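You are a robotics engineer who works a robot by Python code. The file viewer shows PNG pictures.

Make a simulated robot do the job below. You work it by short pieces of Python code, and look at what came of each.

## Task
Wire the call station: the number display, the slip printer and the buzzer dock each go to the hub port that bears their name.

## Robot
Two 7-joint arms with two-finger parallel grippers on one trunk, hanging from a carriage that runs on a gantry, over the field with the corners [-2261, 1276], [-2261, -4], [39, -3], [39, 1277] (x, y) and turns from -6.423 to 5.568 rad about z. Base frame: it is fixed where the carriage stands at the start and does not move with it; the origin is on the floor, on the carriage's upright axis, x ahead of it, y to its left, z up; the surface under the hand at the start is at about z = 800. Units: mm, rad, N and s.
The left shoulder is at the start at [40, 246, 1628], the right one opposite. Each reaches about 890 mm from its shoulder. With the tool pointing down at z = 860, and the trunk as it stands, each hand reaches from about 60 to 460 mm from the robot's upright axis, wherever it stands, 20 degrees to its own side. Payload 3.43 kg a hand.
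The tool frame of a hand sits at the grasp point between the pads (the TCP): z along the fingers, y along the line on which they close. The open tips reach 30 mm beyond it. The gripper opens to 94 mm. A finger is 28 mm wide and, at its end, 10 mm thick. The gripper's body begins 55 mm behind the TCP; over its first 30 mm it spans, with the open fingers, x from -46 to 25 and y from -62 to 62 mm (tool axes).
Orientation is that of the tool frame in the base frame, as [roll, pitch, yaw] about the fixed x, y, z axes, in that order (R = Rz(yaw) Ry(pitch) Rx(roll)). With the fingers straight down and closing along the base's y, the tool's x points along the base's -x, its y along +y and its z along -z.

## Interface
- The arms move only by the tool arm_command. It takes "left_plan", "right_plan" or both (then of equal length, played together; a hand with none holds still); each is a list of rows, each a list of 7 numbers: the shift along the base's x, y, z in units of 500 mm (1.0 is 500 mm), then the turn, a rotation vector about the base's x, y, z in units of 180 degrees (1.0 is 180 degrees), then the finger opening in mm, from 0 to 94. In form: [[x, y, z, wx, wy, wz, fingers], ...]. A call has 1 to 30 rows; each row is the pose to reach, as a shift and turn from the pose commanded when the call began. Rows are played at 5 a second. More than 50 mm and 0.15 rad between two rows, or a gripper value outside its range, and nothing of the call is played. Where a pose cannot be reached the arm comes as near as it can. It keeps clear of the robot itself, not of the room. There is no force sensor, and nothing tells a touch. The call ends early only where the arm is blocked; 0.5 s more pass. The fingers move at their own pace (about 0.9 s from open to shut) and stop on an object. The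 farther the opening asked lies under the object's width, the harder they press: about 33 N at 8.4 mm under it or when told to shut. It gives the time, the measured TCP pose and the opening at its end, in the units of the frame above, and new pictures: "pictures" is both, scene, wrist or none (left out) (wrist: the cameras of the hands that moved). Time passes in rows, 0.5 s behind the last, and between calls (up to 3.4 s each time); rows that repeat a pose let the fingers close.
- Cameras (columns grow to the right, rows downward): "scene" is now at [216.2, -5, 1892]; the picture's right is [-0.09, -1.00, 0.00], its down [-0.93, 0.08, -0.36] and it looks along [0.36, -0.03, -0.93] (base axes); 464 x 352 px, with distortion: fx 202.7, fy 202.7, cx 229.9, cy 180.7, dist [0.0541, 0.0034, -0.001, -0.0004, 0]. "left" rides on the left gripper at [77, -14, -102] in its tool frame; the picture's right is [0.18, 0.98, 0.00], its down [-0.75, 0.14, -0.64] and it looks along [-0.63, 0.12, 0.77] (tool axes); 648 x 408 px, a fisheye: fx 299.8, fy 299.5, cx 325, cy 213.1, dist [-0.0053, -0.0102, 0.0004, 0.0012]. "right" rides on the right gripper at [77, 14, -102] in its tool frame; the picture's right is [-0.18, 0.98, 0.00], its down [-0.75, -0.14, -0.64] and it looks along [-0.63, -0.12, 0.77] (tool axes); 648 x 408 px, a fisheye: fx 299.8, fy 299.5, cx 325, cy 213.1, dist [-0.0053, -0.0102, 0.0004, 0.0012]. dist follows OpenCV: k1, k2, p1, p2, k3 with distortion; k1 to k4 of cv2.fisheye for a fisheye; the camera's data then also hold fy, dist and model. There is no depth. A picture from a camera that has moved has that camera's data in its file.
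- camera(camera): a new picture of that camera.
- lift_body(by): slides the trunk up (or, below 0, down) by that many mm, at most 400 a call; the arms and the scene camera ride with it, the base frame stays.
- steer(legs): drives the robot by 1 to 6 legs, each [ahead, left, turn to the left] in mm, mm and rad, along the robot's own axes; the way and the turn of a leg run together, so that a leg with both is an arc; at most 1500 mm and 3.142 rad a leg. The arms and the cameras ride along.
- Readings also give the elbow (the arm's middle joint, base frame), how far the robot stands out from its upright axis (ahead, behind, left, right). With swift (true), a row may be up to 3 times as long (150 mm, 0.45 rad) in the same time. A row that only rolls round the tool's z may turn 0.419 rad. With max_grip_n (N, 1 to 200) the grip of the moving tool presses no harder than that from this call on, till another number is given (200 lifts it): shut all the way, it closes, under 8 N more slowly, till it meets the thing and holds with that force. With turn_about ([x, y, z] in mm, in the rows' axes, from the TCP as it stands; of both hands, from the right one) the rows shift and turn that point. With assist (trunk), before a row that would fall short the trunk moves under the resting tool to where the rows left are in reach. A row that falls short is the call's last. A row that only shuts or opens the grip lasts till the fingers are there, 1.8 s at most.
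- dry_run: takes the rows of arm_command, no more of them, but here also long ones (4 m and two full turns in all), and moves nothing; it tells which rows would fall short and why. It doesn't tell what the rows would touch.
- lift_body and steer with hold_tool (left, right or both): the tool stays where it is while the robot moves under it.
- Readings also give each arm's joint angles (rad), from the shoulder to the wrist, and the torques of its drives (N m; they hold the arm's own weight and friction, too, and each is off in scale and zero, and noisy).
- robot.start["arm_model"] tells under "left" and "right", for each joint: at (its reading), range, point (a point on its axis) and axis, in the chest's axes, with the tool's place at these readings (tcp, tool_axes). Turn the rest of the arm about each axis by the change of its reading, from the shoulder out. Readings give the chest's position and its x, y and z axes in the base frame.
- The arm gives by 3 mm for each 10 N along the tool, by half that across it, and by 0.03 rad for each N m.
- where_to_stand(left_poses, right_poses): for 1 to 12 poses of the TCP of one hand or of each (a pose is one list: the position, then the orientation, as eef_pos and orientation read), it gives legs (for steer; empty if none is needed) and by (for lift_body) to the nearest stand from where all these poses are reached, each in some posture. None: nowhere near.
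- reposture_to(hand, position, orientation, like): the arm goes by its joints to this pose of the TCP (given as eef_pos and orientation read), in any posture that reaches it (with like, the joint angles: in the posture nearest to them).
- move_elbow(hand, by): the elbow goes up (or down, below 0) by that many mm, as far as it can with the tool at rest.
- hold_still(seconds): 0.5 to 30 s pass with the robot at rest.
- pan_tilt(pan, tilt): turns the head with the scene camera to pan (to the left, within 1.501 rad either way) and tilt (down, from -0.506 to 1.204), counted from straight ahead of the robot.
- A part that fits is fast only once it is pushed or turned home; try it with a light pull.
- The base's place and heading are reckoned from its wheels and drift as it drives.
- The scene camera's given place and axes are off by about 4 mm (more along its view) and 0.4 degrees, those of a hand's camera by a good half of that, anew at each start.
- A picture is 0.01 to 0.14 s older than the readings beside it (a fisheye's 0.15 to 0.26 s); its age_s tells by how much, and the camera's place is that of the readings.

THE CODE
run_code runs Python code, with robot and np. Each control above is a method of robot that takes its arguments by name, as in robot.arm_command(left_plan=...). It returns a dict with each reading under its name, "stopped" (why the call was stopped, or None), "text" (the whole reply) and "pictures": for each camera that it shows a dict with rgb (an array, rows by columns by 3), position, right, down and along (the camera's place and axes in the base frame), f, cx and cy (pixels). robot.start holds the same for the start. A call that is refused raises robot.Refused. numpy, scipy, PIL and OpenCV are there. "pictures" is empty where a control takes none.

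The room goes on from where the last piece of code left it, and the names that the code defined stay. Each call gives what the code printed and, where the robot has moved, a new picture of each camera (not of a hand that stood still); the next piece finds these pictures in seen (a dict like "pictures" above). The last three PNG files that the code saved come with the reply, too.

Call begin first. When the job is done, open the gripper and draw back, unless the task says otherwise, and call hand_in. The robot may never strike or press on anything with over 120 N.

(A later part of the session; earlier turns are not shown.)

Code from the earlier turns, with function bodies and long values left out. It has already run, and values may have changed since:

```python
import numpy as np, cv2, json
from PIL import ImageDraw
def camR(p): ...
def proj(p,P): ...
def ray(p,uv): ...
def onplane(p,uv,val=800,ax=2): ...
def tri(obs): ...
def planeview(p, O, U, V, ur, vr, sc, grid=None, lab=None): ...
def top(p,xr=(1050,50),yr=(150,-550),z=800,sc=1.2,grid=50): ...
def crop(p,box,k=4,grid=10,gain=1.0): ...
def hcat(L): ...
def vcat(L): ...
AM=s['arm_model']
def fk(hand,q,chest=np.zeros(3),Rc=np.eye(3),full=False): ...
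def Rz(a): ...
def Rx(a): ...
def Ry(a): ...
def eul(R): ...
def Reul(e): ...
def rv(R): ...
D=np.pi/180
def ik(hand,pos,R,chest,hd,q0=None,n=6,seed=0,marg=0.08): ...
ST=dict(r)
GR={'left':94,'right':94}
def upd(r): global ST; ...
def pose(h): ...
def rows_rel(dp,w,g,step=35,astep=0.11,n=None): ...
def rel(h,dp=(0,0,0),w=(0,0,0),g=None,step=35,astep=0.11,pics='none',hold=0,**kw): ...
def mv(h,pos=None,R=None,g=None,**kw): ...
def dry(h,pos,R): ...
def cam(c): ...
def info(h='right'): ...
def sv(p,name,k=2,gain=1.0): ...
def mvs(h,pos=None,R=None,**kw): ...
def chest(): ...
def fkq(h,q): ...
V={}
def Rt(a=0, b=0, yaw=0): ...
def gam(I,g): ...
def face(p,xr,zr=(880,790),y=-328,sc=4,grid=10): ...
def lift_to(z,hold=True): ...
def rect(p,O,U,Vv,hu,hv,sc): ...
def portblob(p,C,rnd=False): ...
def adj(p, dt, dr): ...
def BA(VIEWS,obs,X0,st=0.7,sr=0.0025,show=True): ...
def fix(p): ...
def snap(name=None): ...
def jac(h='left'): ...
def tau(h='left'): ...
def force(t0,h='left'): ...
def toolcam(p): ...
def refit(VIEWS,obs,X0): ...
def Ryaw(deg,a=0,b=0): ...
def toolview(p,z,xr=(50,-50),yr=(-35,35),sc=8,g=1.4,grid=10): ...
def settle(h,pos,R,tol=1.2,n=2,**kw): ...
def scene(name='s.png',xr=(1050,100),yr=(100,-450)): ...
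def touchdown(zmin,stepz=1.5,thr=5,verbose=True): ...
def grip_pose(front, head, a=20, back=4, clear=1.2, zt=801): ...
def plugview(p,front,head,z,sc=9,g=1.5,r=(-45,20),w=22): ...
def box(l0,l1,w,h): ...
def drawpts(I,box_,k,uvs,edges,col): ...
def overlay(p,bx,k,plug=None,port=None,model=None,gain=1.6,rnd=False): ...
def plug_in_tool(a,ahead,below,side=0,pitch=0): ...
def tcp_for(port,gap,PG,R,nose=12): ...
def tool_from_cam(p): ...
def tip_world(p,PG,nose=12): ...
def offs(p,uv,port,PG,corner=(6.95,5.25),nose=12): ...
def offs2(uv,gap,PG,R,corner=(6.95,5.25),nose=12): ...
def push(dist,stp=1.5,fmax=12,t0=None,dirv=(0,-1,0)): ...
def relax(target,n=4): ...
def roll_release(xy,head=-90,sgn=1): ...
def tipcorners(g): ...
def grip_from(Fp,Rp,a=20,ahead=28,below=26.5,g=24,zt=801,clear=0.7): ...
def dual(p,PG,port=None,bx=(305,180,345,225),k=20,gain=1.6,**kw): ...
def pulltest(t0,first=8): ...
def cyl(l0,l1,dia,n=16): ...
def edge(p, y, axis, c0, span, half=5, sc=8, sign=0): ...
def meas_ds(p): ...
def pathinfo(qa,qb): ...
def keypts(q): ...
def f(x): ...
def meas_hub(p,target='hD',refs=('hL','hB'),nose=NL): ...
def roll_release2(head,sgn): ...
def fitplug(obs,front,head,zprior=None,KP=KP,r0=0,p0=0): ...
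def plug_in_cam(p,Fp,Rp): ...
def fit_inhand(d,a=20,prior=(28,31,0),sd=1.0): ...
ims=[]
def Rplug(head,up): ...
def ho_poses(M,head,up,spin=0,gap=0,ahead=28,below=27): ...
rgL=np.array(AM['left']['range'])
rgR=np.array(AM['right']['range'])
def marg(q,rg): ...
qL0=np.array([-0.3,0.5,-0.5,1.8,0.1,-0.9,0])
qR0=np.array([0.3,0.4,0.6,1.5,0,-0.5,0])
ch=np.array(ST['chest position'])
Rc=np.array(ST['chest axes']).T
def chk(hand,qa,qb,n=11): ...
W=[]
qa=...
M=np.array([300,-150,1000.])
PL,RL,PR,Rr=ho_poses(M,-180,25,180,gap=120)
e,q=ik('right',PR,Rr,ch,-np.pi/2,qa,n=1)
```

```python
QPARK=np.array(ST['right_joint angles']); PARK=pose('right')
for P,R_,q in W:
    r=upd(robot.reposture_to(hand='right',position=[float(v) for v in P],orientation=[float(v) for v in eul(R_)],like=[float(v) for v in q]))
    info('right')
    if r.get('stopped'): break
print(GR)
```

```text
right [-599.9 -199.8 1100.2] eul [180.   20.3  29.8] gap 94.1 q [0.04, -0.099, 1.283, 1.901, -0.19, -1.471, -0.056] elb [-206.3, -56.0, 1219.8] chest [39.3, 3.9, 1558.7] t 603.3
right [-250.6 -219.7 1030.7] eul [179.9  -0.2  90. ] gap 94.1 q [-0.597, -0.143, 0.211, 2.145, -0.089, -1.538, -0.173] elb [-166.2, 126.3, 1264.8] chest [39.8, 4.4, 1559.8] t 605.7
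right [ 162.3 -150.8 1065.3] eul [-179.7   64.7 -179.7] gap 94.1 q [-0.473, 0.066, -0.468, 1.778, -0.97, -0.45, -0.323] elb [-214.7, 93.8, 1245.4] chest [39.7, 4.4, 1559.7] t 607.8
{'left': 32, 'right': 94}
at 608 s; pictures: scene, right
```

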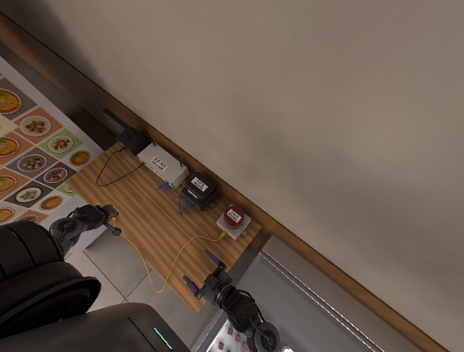

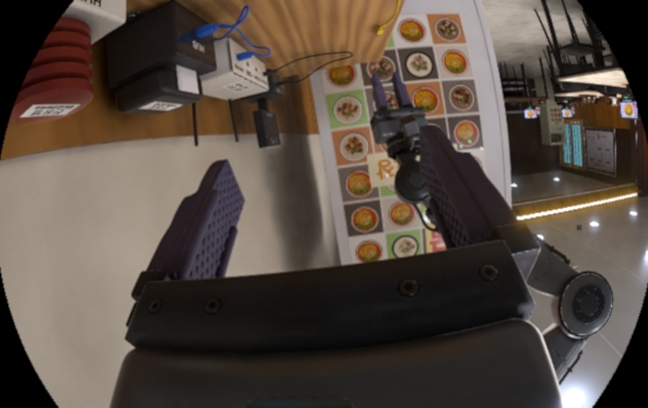

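```python
rel('right',g=20,hold=4)
def row(h,P,R_,g):
    p0,R0_=pose(h); return list((np.array(P)-p0)/500)+list(rv(R_@R0_.T)/np.pi)+[float(g)]
PL,RL,PR,Rr=ho_poses(M,-180,25,180,gap=0)
pr0,Rr0=pose('right')
Lr=[row('left',[600,-100,950],Ryaw(-50,20),12),row('left',[520,-130,970],Ryaw(-90,20),12),row('left',[430,-150,1000],Ryaw(-135,25),12),row('left',PL,RL,12)]
Rrw=[row('right',pr0,Rr0,20)]*4
for gp in (60,30,15,8,0):
    a,b,c,d=ho_poses(M,-180,25,180,gap=gp); Lr.append(Lr[3]); Rrw.append(row('right',c,d,20))
for sp in (165,150,135,120,105,90):
    a,b,c,d=ho_poses(M,-180,25,sp); Lr.append(Lr[3][:6]+[24]); Rrw.append(row('right',c,d,8))
print(robot.dry_run(left_plan=Lr,right_plan=Rrw)['text'])
```

```text
every row is in reach
at 610 s; pictures: scene, right
```

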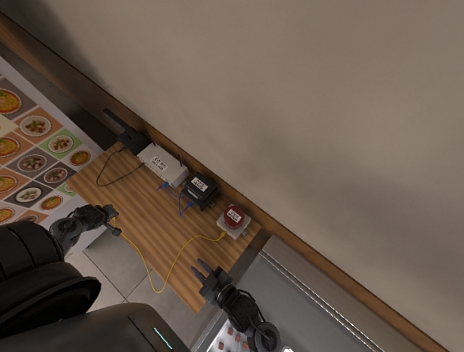

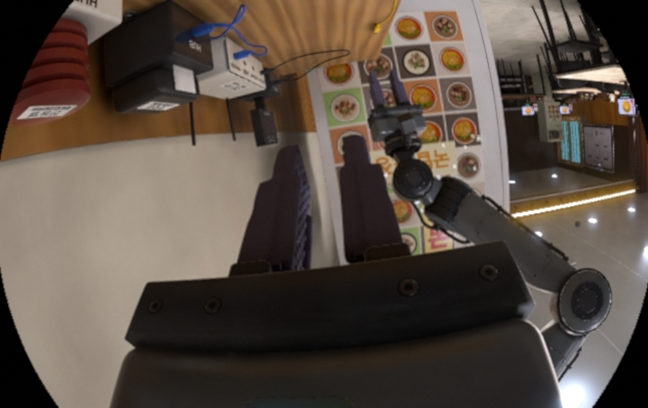

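```python
P,Rg=grip_pose((711,-31),-3)
settle('left',P+[0,0,35],Rg)
p=snap('yB2'); info('left')
hcat([plugview(p,(711,-31),-3,815),crop(p,(270,60,410,220),4,10,1.3)]).save('a.png')
```

```text
left [684.1 -30.3 871.4] eul [-179.9   19.9  177.2] gap 31.8 q [-0.604, 0.257, 0.723, 1.197, -0.326, -0.628, 1.262] elb [390.1, 127.4, 1282.0] chest [39.7, 4.4, 1559.7] t 611.6
at 612 s; pictures: scene, left, a.png
```

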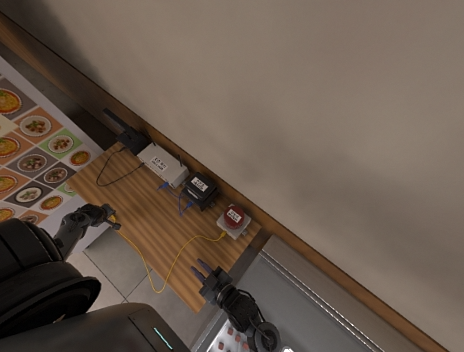

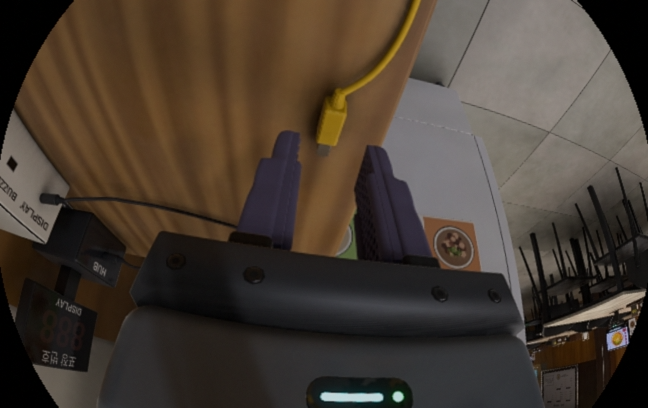

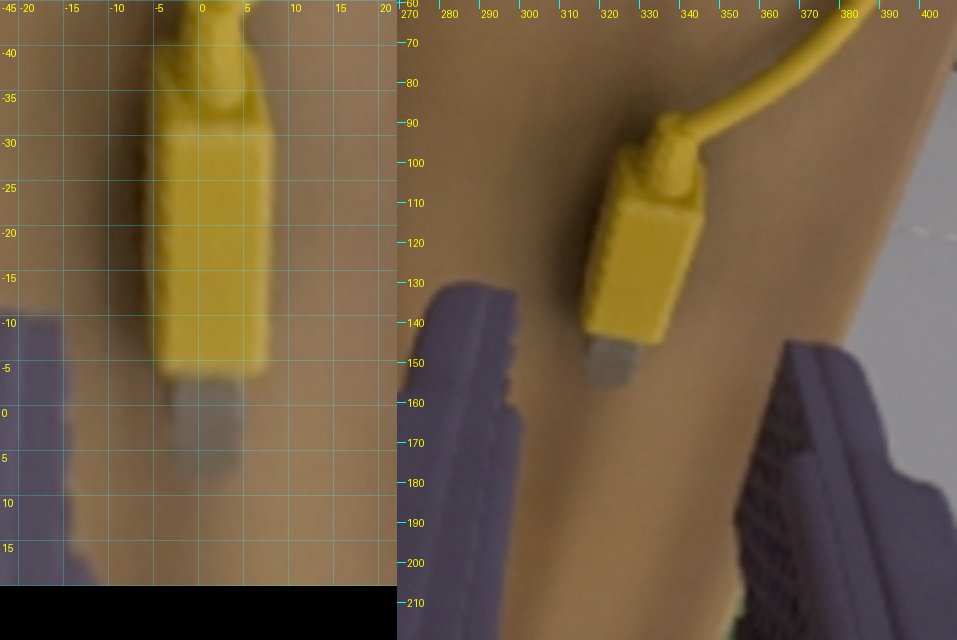

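```python
P,Rg=grip_pose((707.6,-29.1),-4.5,back=4.5)
print(P)
rel('left',g=26,hold=2)
settle('left',P+[0,0,14],Rg,step=10)
settle('left',P+[0,0,0.5],Rg,step=5); info('left')
p1=snap('yB3')
rel('left',g=0,hold=6); info('left')
p2=snap('yB4')
hcat([crop(q,(270,90,410,240),5,10,1.3) for q in (p1,p2)]).save('a.png')
```

```text
[679.77  -26.91  835.179]
mv err [ 2.07  -3.81   0.979] [ 0.001 -0.004 -0.002]
mv err [-2.23  -0.31  -2.121] [0.004 0.004 0.003]
left [680.1 -27.6 835.5] eul [-179.9   20.2  175.4] gap 25.9 q [-0.543, 0.281, 0.665, 1.037, -0.262, -0.517, 1.196] elb [399.6, 104.0, 1274.7] chest [39.8, 4.4, 1559.7] t 615.9
left [680.4 -27.8 835.6] eul [179.7  19.9 175.3] gap 12.1 q [-0.539, 0.284, 0.665, 1.035, -0.267, -0.525, 1.197] elb [401.3, 105.7, 1272.8] chest [39.8, 4.4, 1559.7] t 617.9
at 618 s; pictures: scene, left, a.png
```

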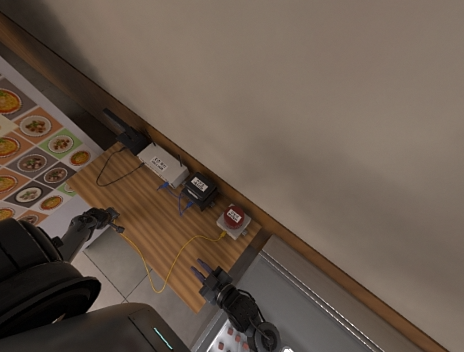

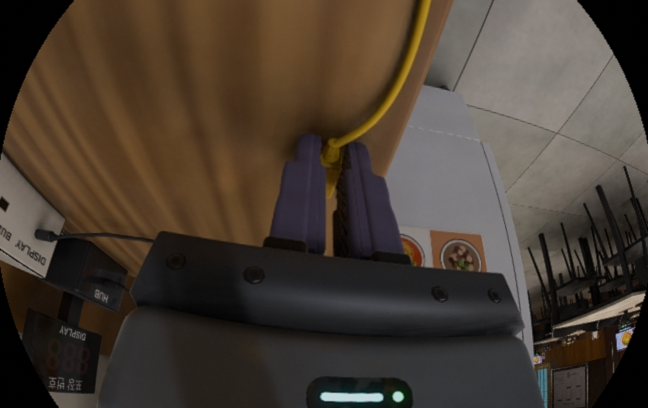

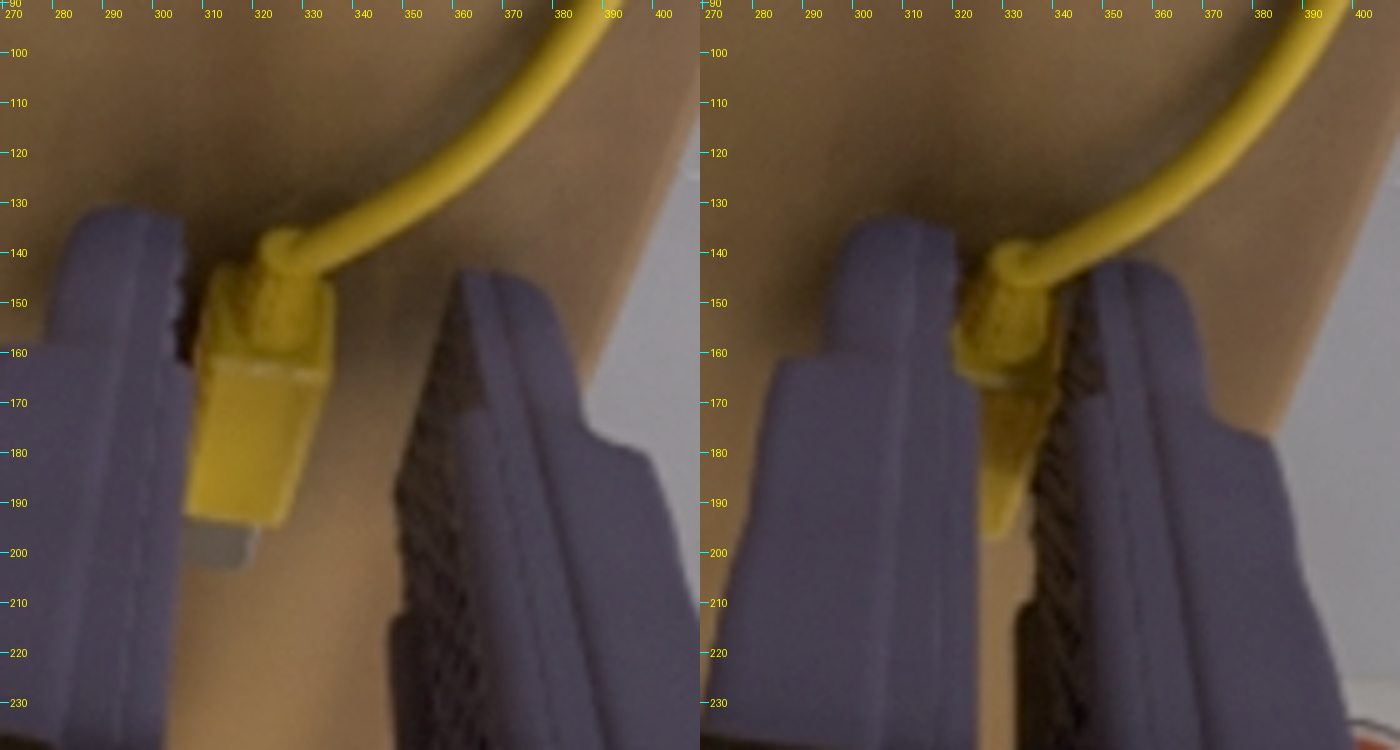

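```python
rel('left',[0,0,40],step=10)
mvs('left',[745,-170,930],Ryaw(-30,20),step=20,astep=0.07)
info('left')
s1=scene()
s1.save('a.png')
```

```text
left [ 745.7 -171.9  929.8] eul [-179.9   20.3  150.1] gap 12.1 q [-0.464, 0.525, 0.653, 1.138, -0.576, -0.611, 1.103] elb [470.5, 69.0, 1294.9] chest [39.7, 4.5, 1559.6] t 621.8
at 622 s; pictures: scene, left, a.png
```

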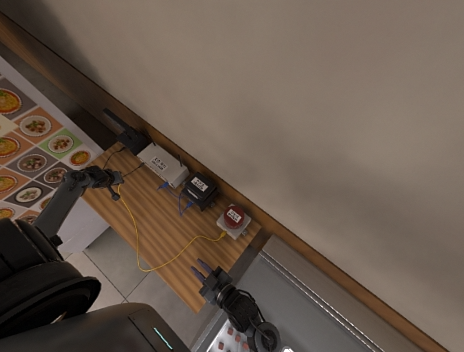

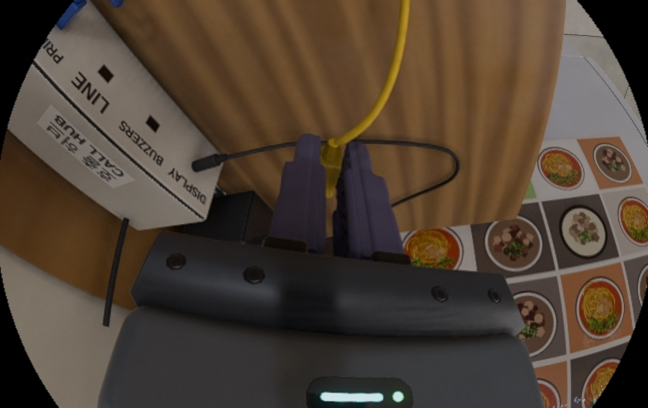

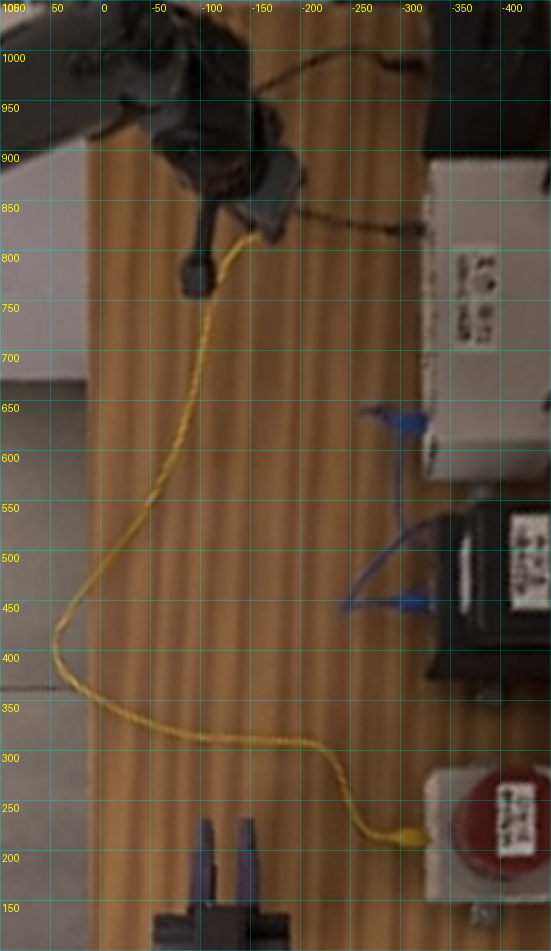

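```python
M=np.array([365,-165,1030.])
PL,RL,PR,Rr=ho_poses(M,-180,25,180,gap=0)
ch=np.array(ST['chest position'])
print(ik('right',PR,Rr,ch,-np.pi/2,np.array(ST['right_joint angles']),n=1), PL)
mvs('left',[680,-200,990],Ryaw(-80,20),step=20,astep=0.08); info('left'); s1=scene()
mvs('left',[560,-200,1030],Ryaw(-135,30),step=20,astep=0.08); info('left'); s2=scene()
mvs('left',PL+[40,0,0],RL,step=20,astep=0.08); info('left'); s3=scene()
hcat([s1,s2,s3]).save('a.png')
```

```text
(np.float64(0.002627995430300308), array([ 0.134, -0.009, -1.322,  1.336, -0.287, -0.217,  0.075])) [ 401.787 -165.    1042.637]
left [ 679.4 -198.7  991.7] eul [180.   19.8 100.1] gap 12.1 q [-0.717, 0.684, 0.593, 1.417, -0.841, -0.332, 0.775] elb [516.2, 105.1, 1352.5] chest [39.7, 4.5, 1559.6] t 624.6
left [ 560.5 -199.1 1029.1] eul [-179.9   30.1   45. ] gap 12.1 q [-0.901, 0.822, 0.511, 1.609, -0.956, 0.063, 0.178] elb [544.2, 117.9, 1403.5] chest [39.7, 4.5, 1559.6] t 627.7
left [ 442.6 -164.8 1043.7] eul [180.   45.1  -0.1] gap 12.2 q [-0.759, 1.054, 0.14, 1.641, -1.136, 0.344, -0.304] elb [580.4, 49.7, 1419.8] chest [39.6, 4.3, 1559.6] t 630.3
at 630 s; pictures: scene, left, a.png
```

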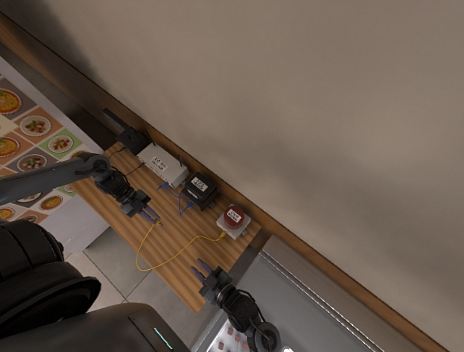

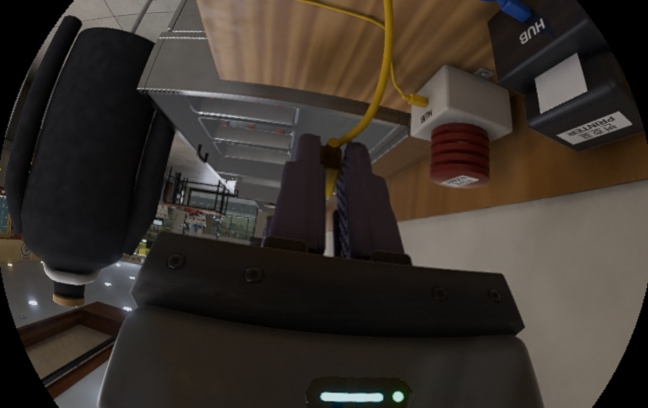

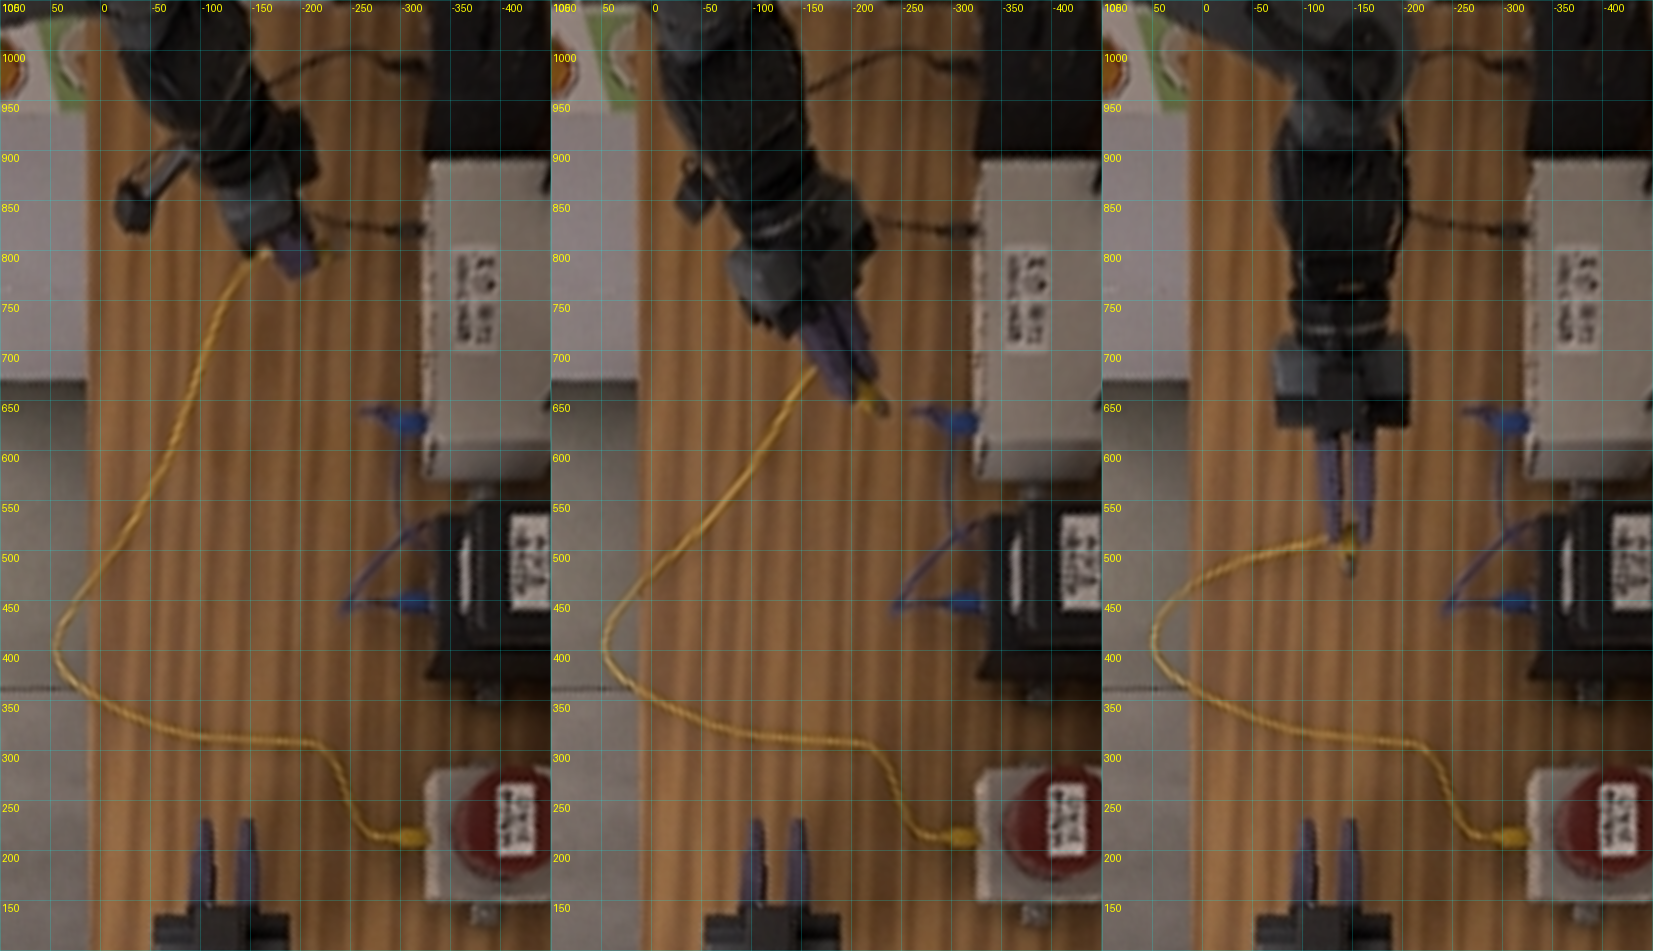

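```python
settle('left',PL,RL); info('left')
a,b,PR2,Rr2=ho_poses(M,-180,25,180,gap=35)
settle('right',PR2,Rr2,step=20); info('right')
def snapR(name=None):
    p=robot.camera(camera='right')['pictures']['right']; p['tp'],p['tR']=pose('right')
    if name: V[name]=p
    return p
pl=snap('ho1'); pr=snapR('ho1r')
hcat([crop(pl,(250,110,410,270),5,10,1.4),crop(pr,(240,60,400,220),5,10,1.4)]).save('a.png')
print(pr.keys())
```

```text
left [ 401.3 -167.5 1043.2] eul [179.9  45.   -0.2] gap 12.1 q [-0.759, 1.004, 0.127, 1.751, -1.107, 0.253, -0.229] elb [571.4, 61.8, 1408.2] chest [39.7, 4.4, 1559.6] t 632.2
right [ 304.9 -163.8 1059.6] eul [179.8  65.1 179.9] gap 19.6 q [-0.288, -0.147, -0.733, 1.447, -0.66, -0.468, -0.426] elb [-139.0, 39.4, 1235.7] chest [39.8, 4.5, 1559.3] t 635.4
dict_keys(['position', 'right', 'down', 'along', 'f', 'cx', 'cy', 'fy', 'dist', 'model', 'age_s', 'rgb', 'tp', 'tR'])
at 635 s; pictures: scene, right, left, a.png
```

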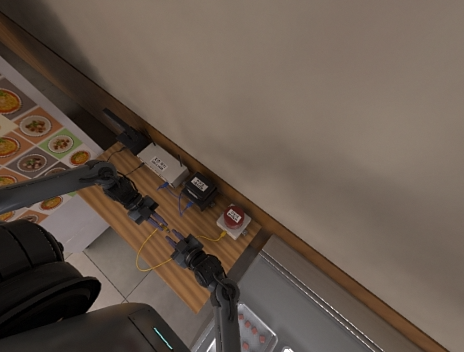

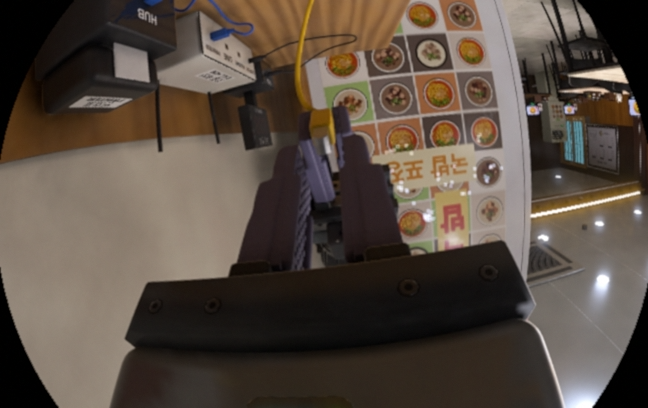

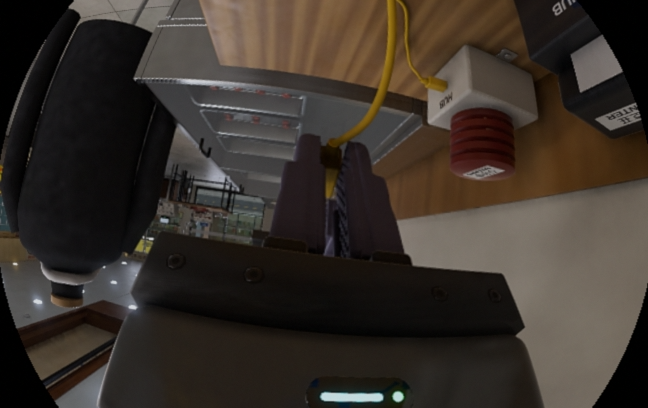

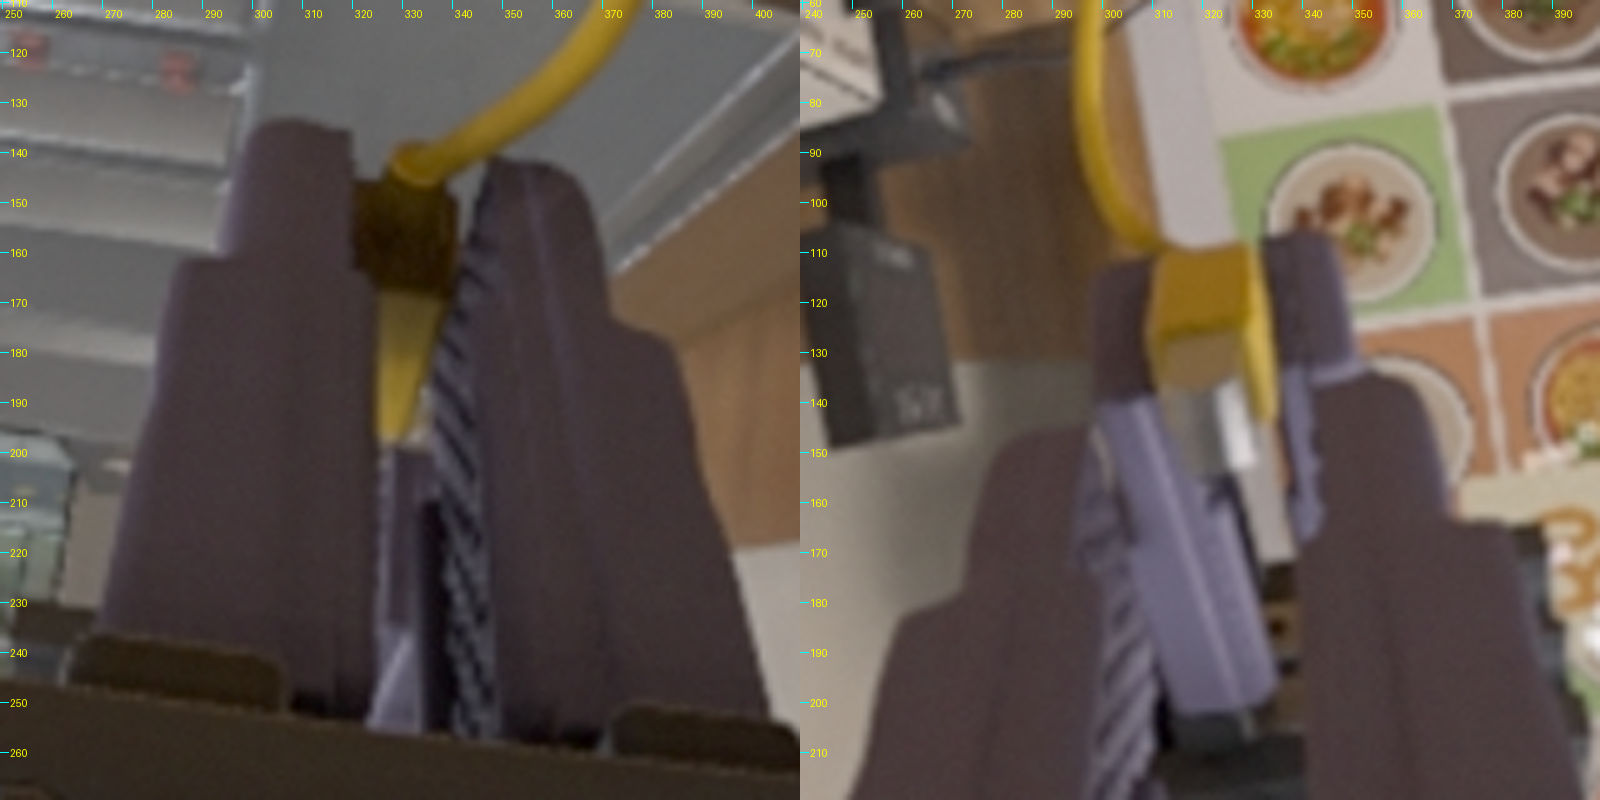

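```python
def drawm(p,items,bx,k=6,gain=1.4):
    I=crop(p,bx,k,10,gain); Dr=ImageDraw.Draw(I)
    for pts,col in items:
        uv=np.array([proj(p,x) for x in pts]); uv=(uv-np.array(bx[:2])+.5)*k
        for i in range(len(pts)):
            for j in range(i):
                if len(pts)!=8 or bin(i^j).count('1')==1: Dr.line([tuple(uv[i]),tuple(uv[j])],fill=col)
    return I
def bx8(x0,x1,w,h): return np.array([[x,y,z] for x in(x0,x1) for y in(-w/2,w/2) for z in(-h/2,h/2)],float)
PGb=plug_in_tool(20,28.7,27.0,0,0)
def plugW(PG_):
    P_,R_=pose('left'); return P_+R_@PG_[0],R_@PG_[1]
F_,Rp_=plugW(PGb)
def rtips():
    P_,R_=pose('right'); g=ST['right_finger_gap']
    return [(np.array([[-14,s*g/2,30],[14,s*g/2,30]])@R_.T+P_,(255,0,255)) for s in(-1,1)]+[(np.array([[14,s*g/2,0],[14,s*g/2,30]])@R_.T+P_,(255,0,255)) for s in(-1,1)]
it=[(bx8(-27,0,12,14)@Rp_.T+F_,(255,0,0)),(bx8(0,12,8,11.6)@Rp_.T+F_,(0,255,0))]+rtips()
hcat([drawm(pl,it,(270,120,390,240),7),drawm(pr,it,(260,90,380,210),7)]).save('a.png')
```

```text
at 635 s; pictures: a.png
```

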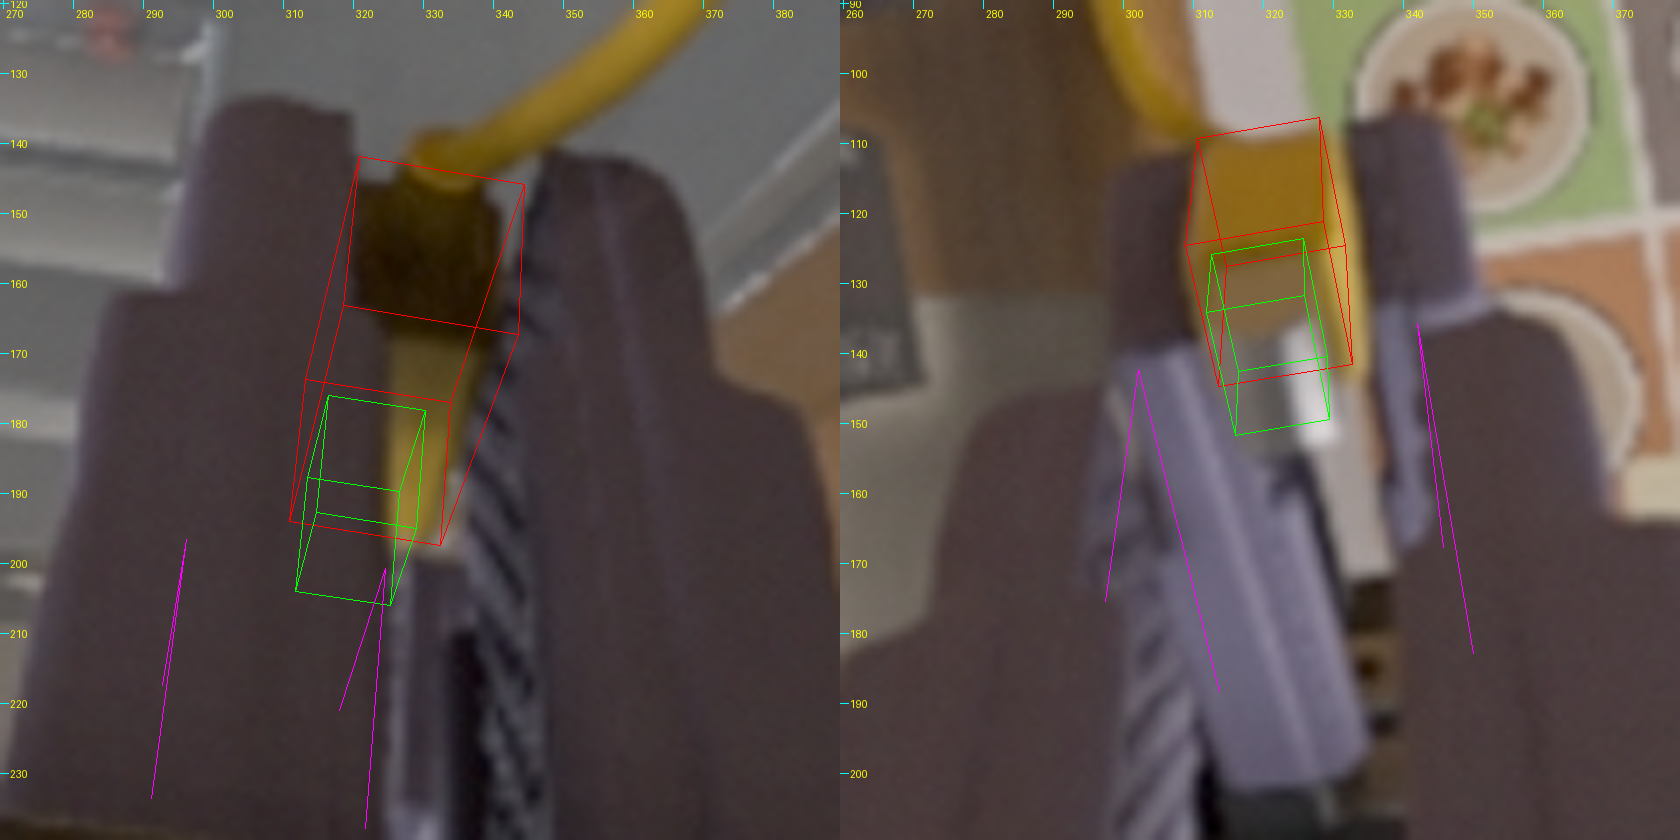

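```python
def rtarget(gap,spin=180):
    F_,Rp_=plugW(PGb)
    return F_+Rp_@np.array([32+gap,0,0]),Rp_@Rx(spin*D)@np.array([[0,0,-1],[0,1,0],[1,0,0]],float)
def both(name):
    global pl,pr
    pl=snap(name); pr=snapR(name+'r'); F_,Rp_=plugW(PGb)
    it=[(bx8(-27,0,12,14)@Rp_.T+F_,(255,0,0)),(bx8(0,12,8,11.6)@Rp_.T+F_,(0,255,0))]+rtips()
    P_,R_=pose('right'); print('right TCP in plug frame',Rp_.T@(P_-F_))
    return hcat([drawm(pl,it,(280,130,380,230),5),drawm(pr,it,(270,110,370,210),5),crop(pr,(270,110,370,210),5,10,1.4)])
P_,R_=rtarget(14); settle('right',P_,R_,step=8); info('right'); i1=both('ho2')
i1.save('a.png')
```

```text
right [ 323.  -166.9 1050.7] eul [179.8  65.1 180. ] gap 19.6 q [-0.202, -0.138, -0.834, 1.368, -0.583, -0.4, -0.365] elb [-137.3, 9.2, 1228.6] chest [38.9, 4.5, 1559.6] t 637.1
right TCP in plug frame [45.599 -0.302  0.577]
at 637 s; pictures: scene, right, a.png
```

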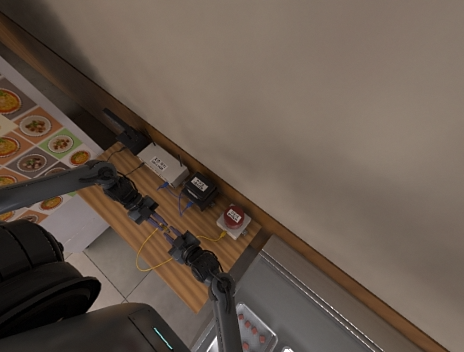

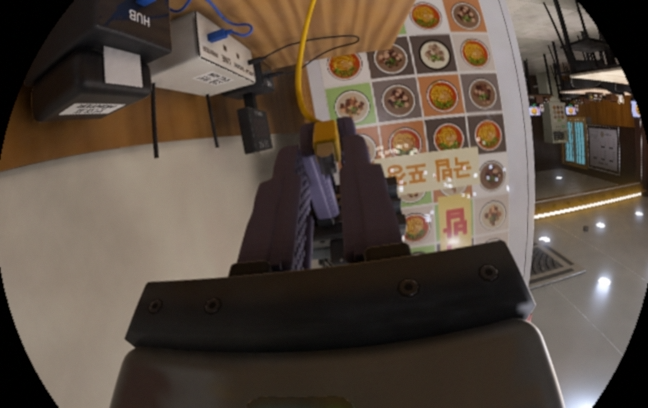

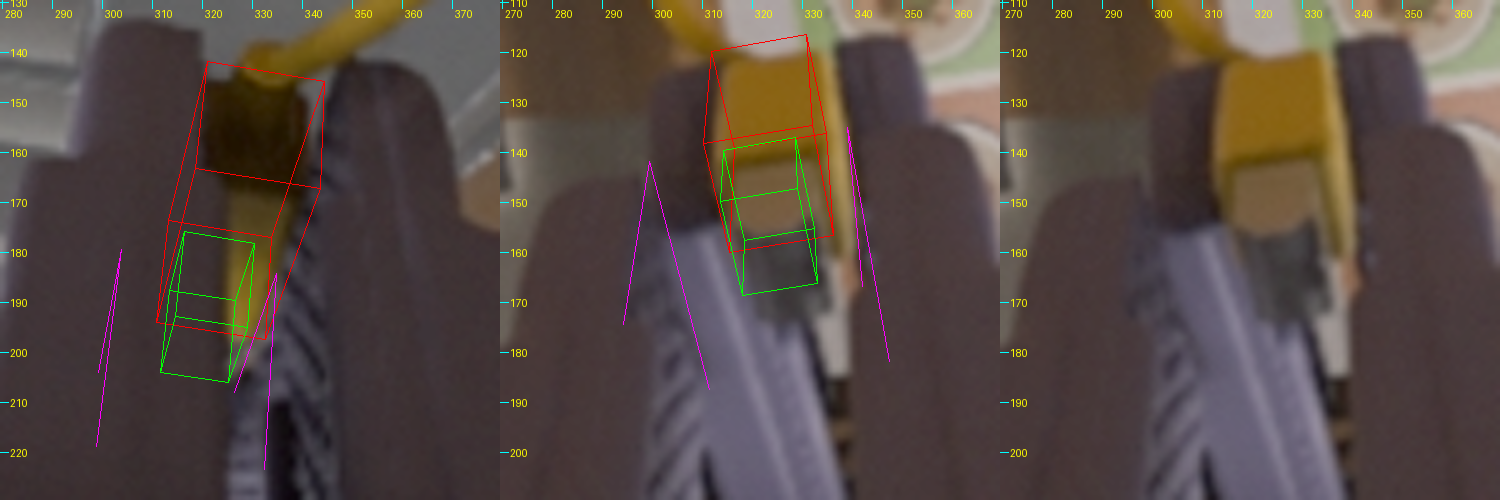

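```python
P_,R_=rtarget(1.0); P_=P_+R_[:,1]*0.7
tR0=tau('right'); tL0=tau('left')
settle('right',P_,R_,step=4); info('right'); info('left'); print(force(tL0,'left'))
both('ho3').save('a.png')
```

```text
right [ 333.4 -166.6 1044. ] eul [-179.5   64.7 -179.4] gap 19.6 q [-0.152, -0.14, -0.902, 1.319, -0.529, -0.363, -0.333] elb [-138.0, -7.4, 1228.3] chest [38.9, 4.3, 1559.9] t 638.3
left [ 401.5 -167.5 1043.2] eul [179.9  45.   -0.1] gap 12.1 q [-0.761, 1.005, 0.129, 1.751, -1.107, 0.253, -0.229] elb [573.0, 61.7, 1410.2] chest [38.9, 4.3, 1559.9] t 638.3
[0.743 0.549 0.702]
right TCP in plug frame [33.341 -0.908 -1.092]
at 638 s; pictures: scene, right, a.png
```

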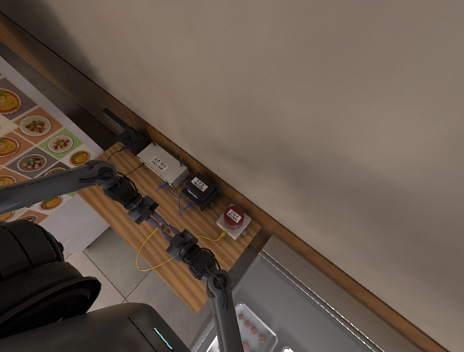

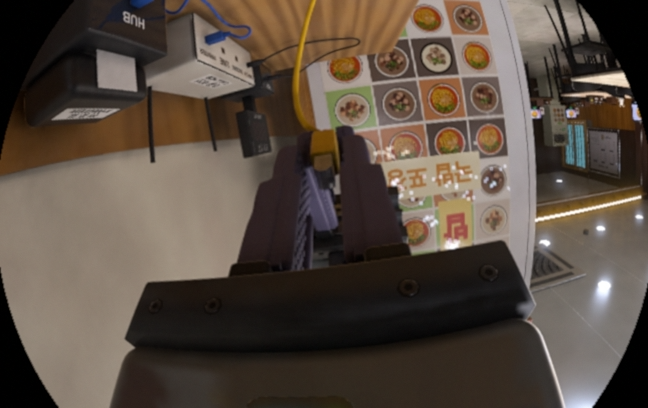

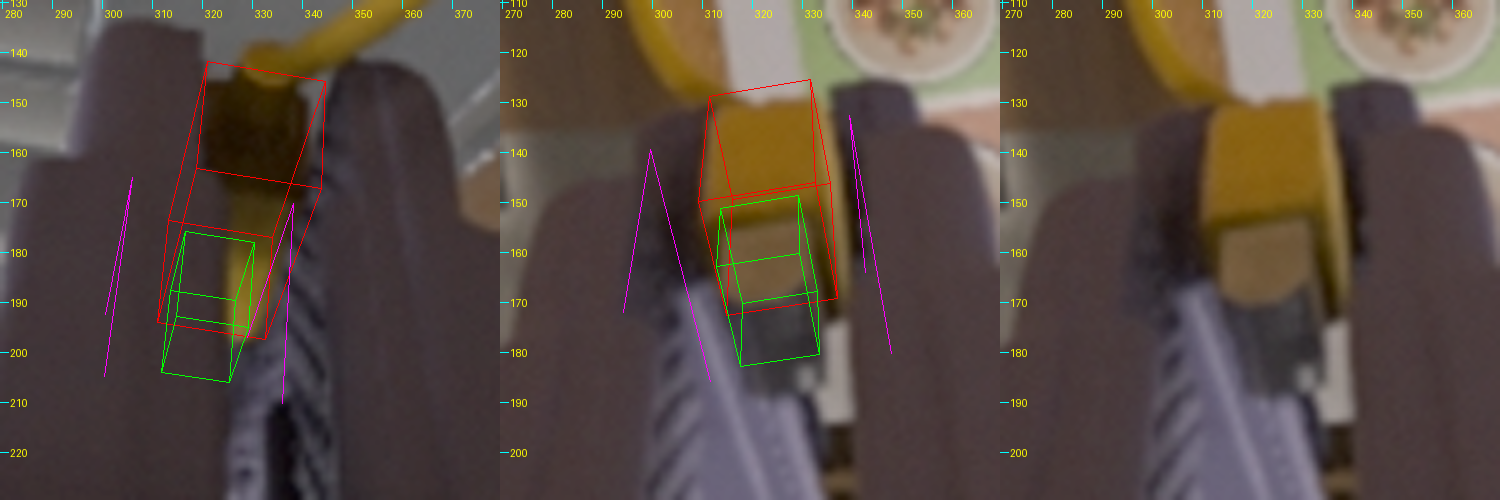

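```python
F_,Rp_=plugW(PGb)
rel('right',Rp_@np.array([-1.0,0,0.7]),hold=1)
tL0=tau('left')
rel('right',g=0,hold=6); info('right'); info('left'); print(force(tL0,'left'))
both('ho4').save('a.png')
```

```text
right [ 335.5 -166.2 1044.6] eul [-179.5   64.7 -180. ] gap 11.6 q [-0.157, -0.143, -0.904, 1.318, -0.515, -0.361, -0.339] elb [-135.1, -1.6, 1227.8] chest [39.0, 4.4, 1559.9] t 640.7
left [ 401.5 -167.4 1043.2] eul [179.9  45.2  -0.1] gap 12.1 q [-0.761, 1.004, 0.129, 1.751, -1.107, 0.253, -0.227] elb [571.9, 62.6, 1411.4] chest [39.0, 4.4, 1559.9] t 640.7
[-0.48   0.249 -0.52 ]
right TCP in plug frame [31.613 -1.141  0.159]
at 641 s; pictures: scene, right, a.png
```

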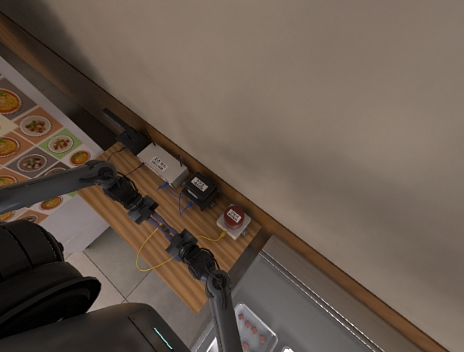

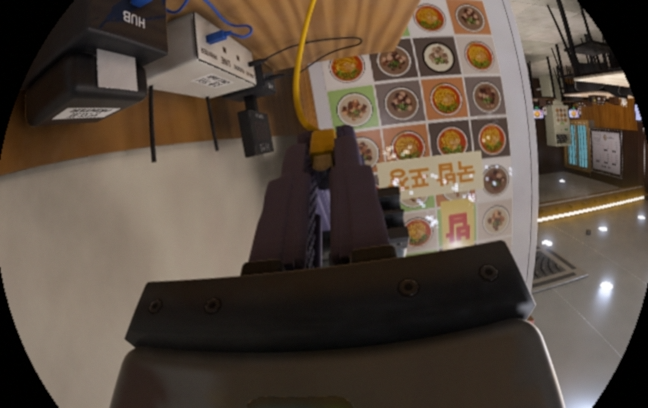

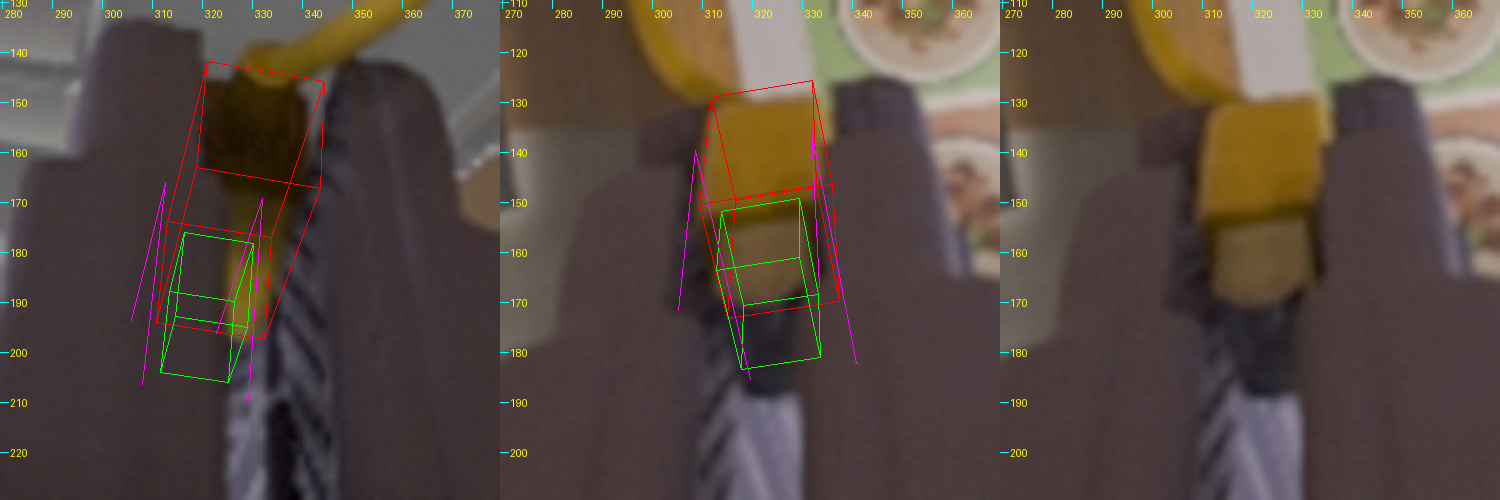

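```python
rel('right',g=19,hold=4)
rel('right',Rp_@np.array([2.5,0,0]),hold=2)
tL0=tau('left')
rel('right',g=0,hold=6); info('right'); info('left'); print(force(tL0,'left'))
both('ho5').save('a.png')
```

```text
right [ 332.6 -166.1 1044.7] eul [-179.5   64.7  179.9] gap 12.0 q [-0.162, -0.136, -0.902, 1.332, -0.518, -0.365, -0.335] elb [-136.9, -2.2, 1229.1] chest [39.0, 4.4, 1559.9] t 645.0
left [ 401.5 -167.2 1043.2] eul [179.9  44.9   0. ] gap 12.1 q [-0.761, 1.005, 0.129, 1.751, -1.107, 0.253, -0.229] elb [575.4, 61.6, 1408.4] chest [39.0, 4.4, 1559.9] t 645.0
[-1.057 -0.772 -0.39 ]
right TCP in plug frame [34.417 -1.176 -0.669]
at 645 s; pictures: scene, a.png
```

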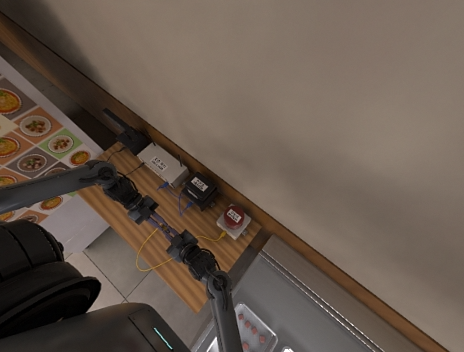

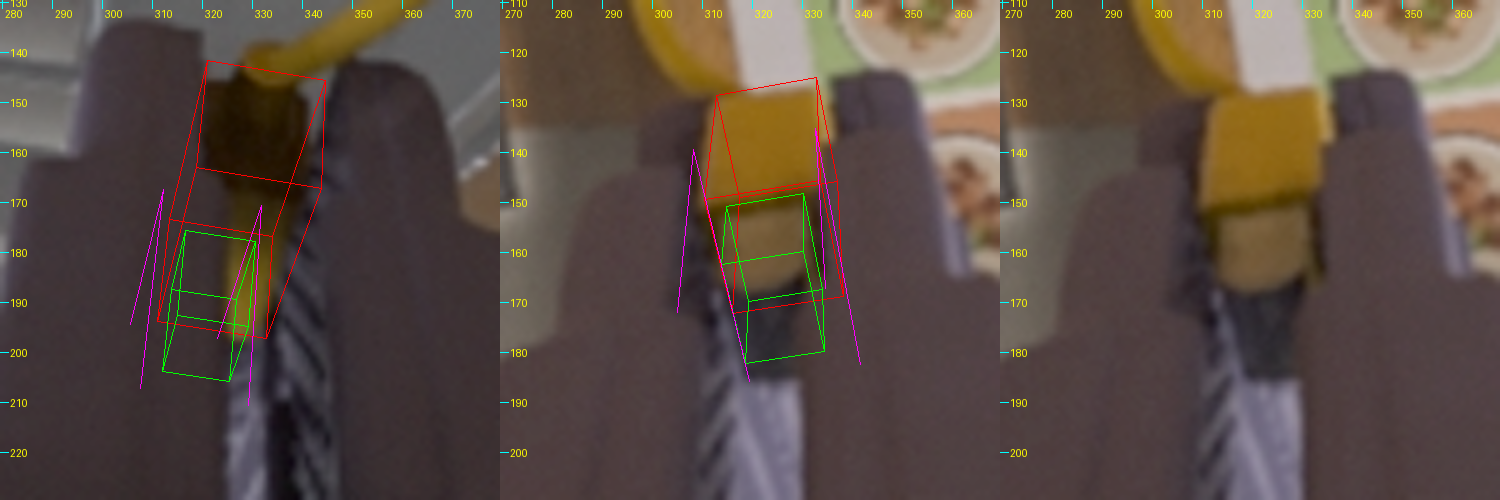

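```python
rel('right',g=19,hold=4)
rel('right',Rp_@np.array([3.0,0,0]),hold=2)
tL0=tau('left')
rel('right',g=0,hold=6); info('right'); info('left'); print(force(tL0,'left'))
both('ho6').save('a.png')
```

```text
right [ 331.5 -166.7 1046.5] eul [-179.6   64.7 -179.6] gap 6.6 q [-0.157, -0.131, -0.899, 1.339, -0.532, -0.37, -0.328] elb [-138.3, -0.8, 1231.8] chest [39.0, 4.4, 1559.9] t 649.3
left [ 401.5 -167.6 1043.2] eul [-180.    45.     0.1] gap 12.1 q [-0.761, 1.004, 0.131, 1.751, -1.105, 0.253, -0.227] elb [572.5, 62.2, 1410.3] chest [39.0, 4.4, 1559.9] t 649.3
[0.387 1.935 0.2  ]
right TCP in plug frame [36.145 -1.012  0.434]
at 649 s; pictures: scene, right, a.png
```

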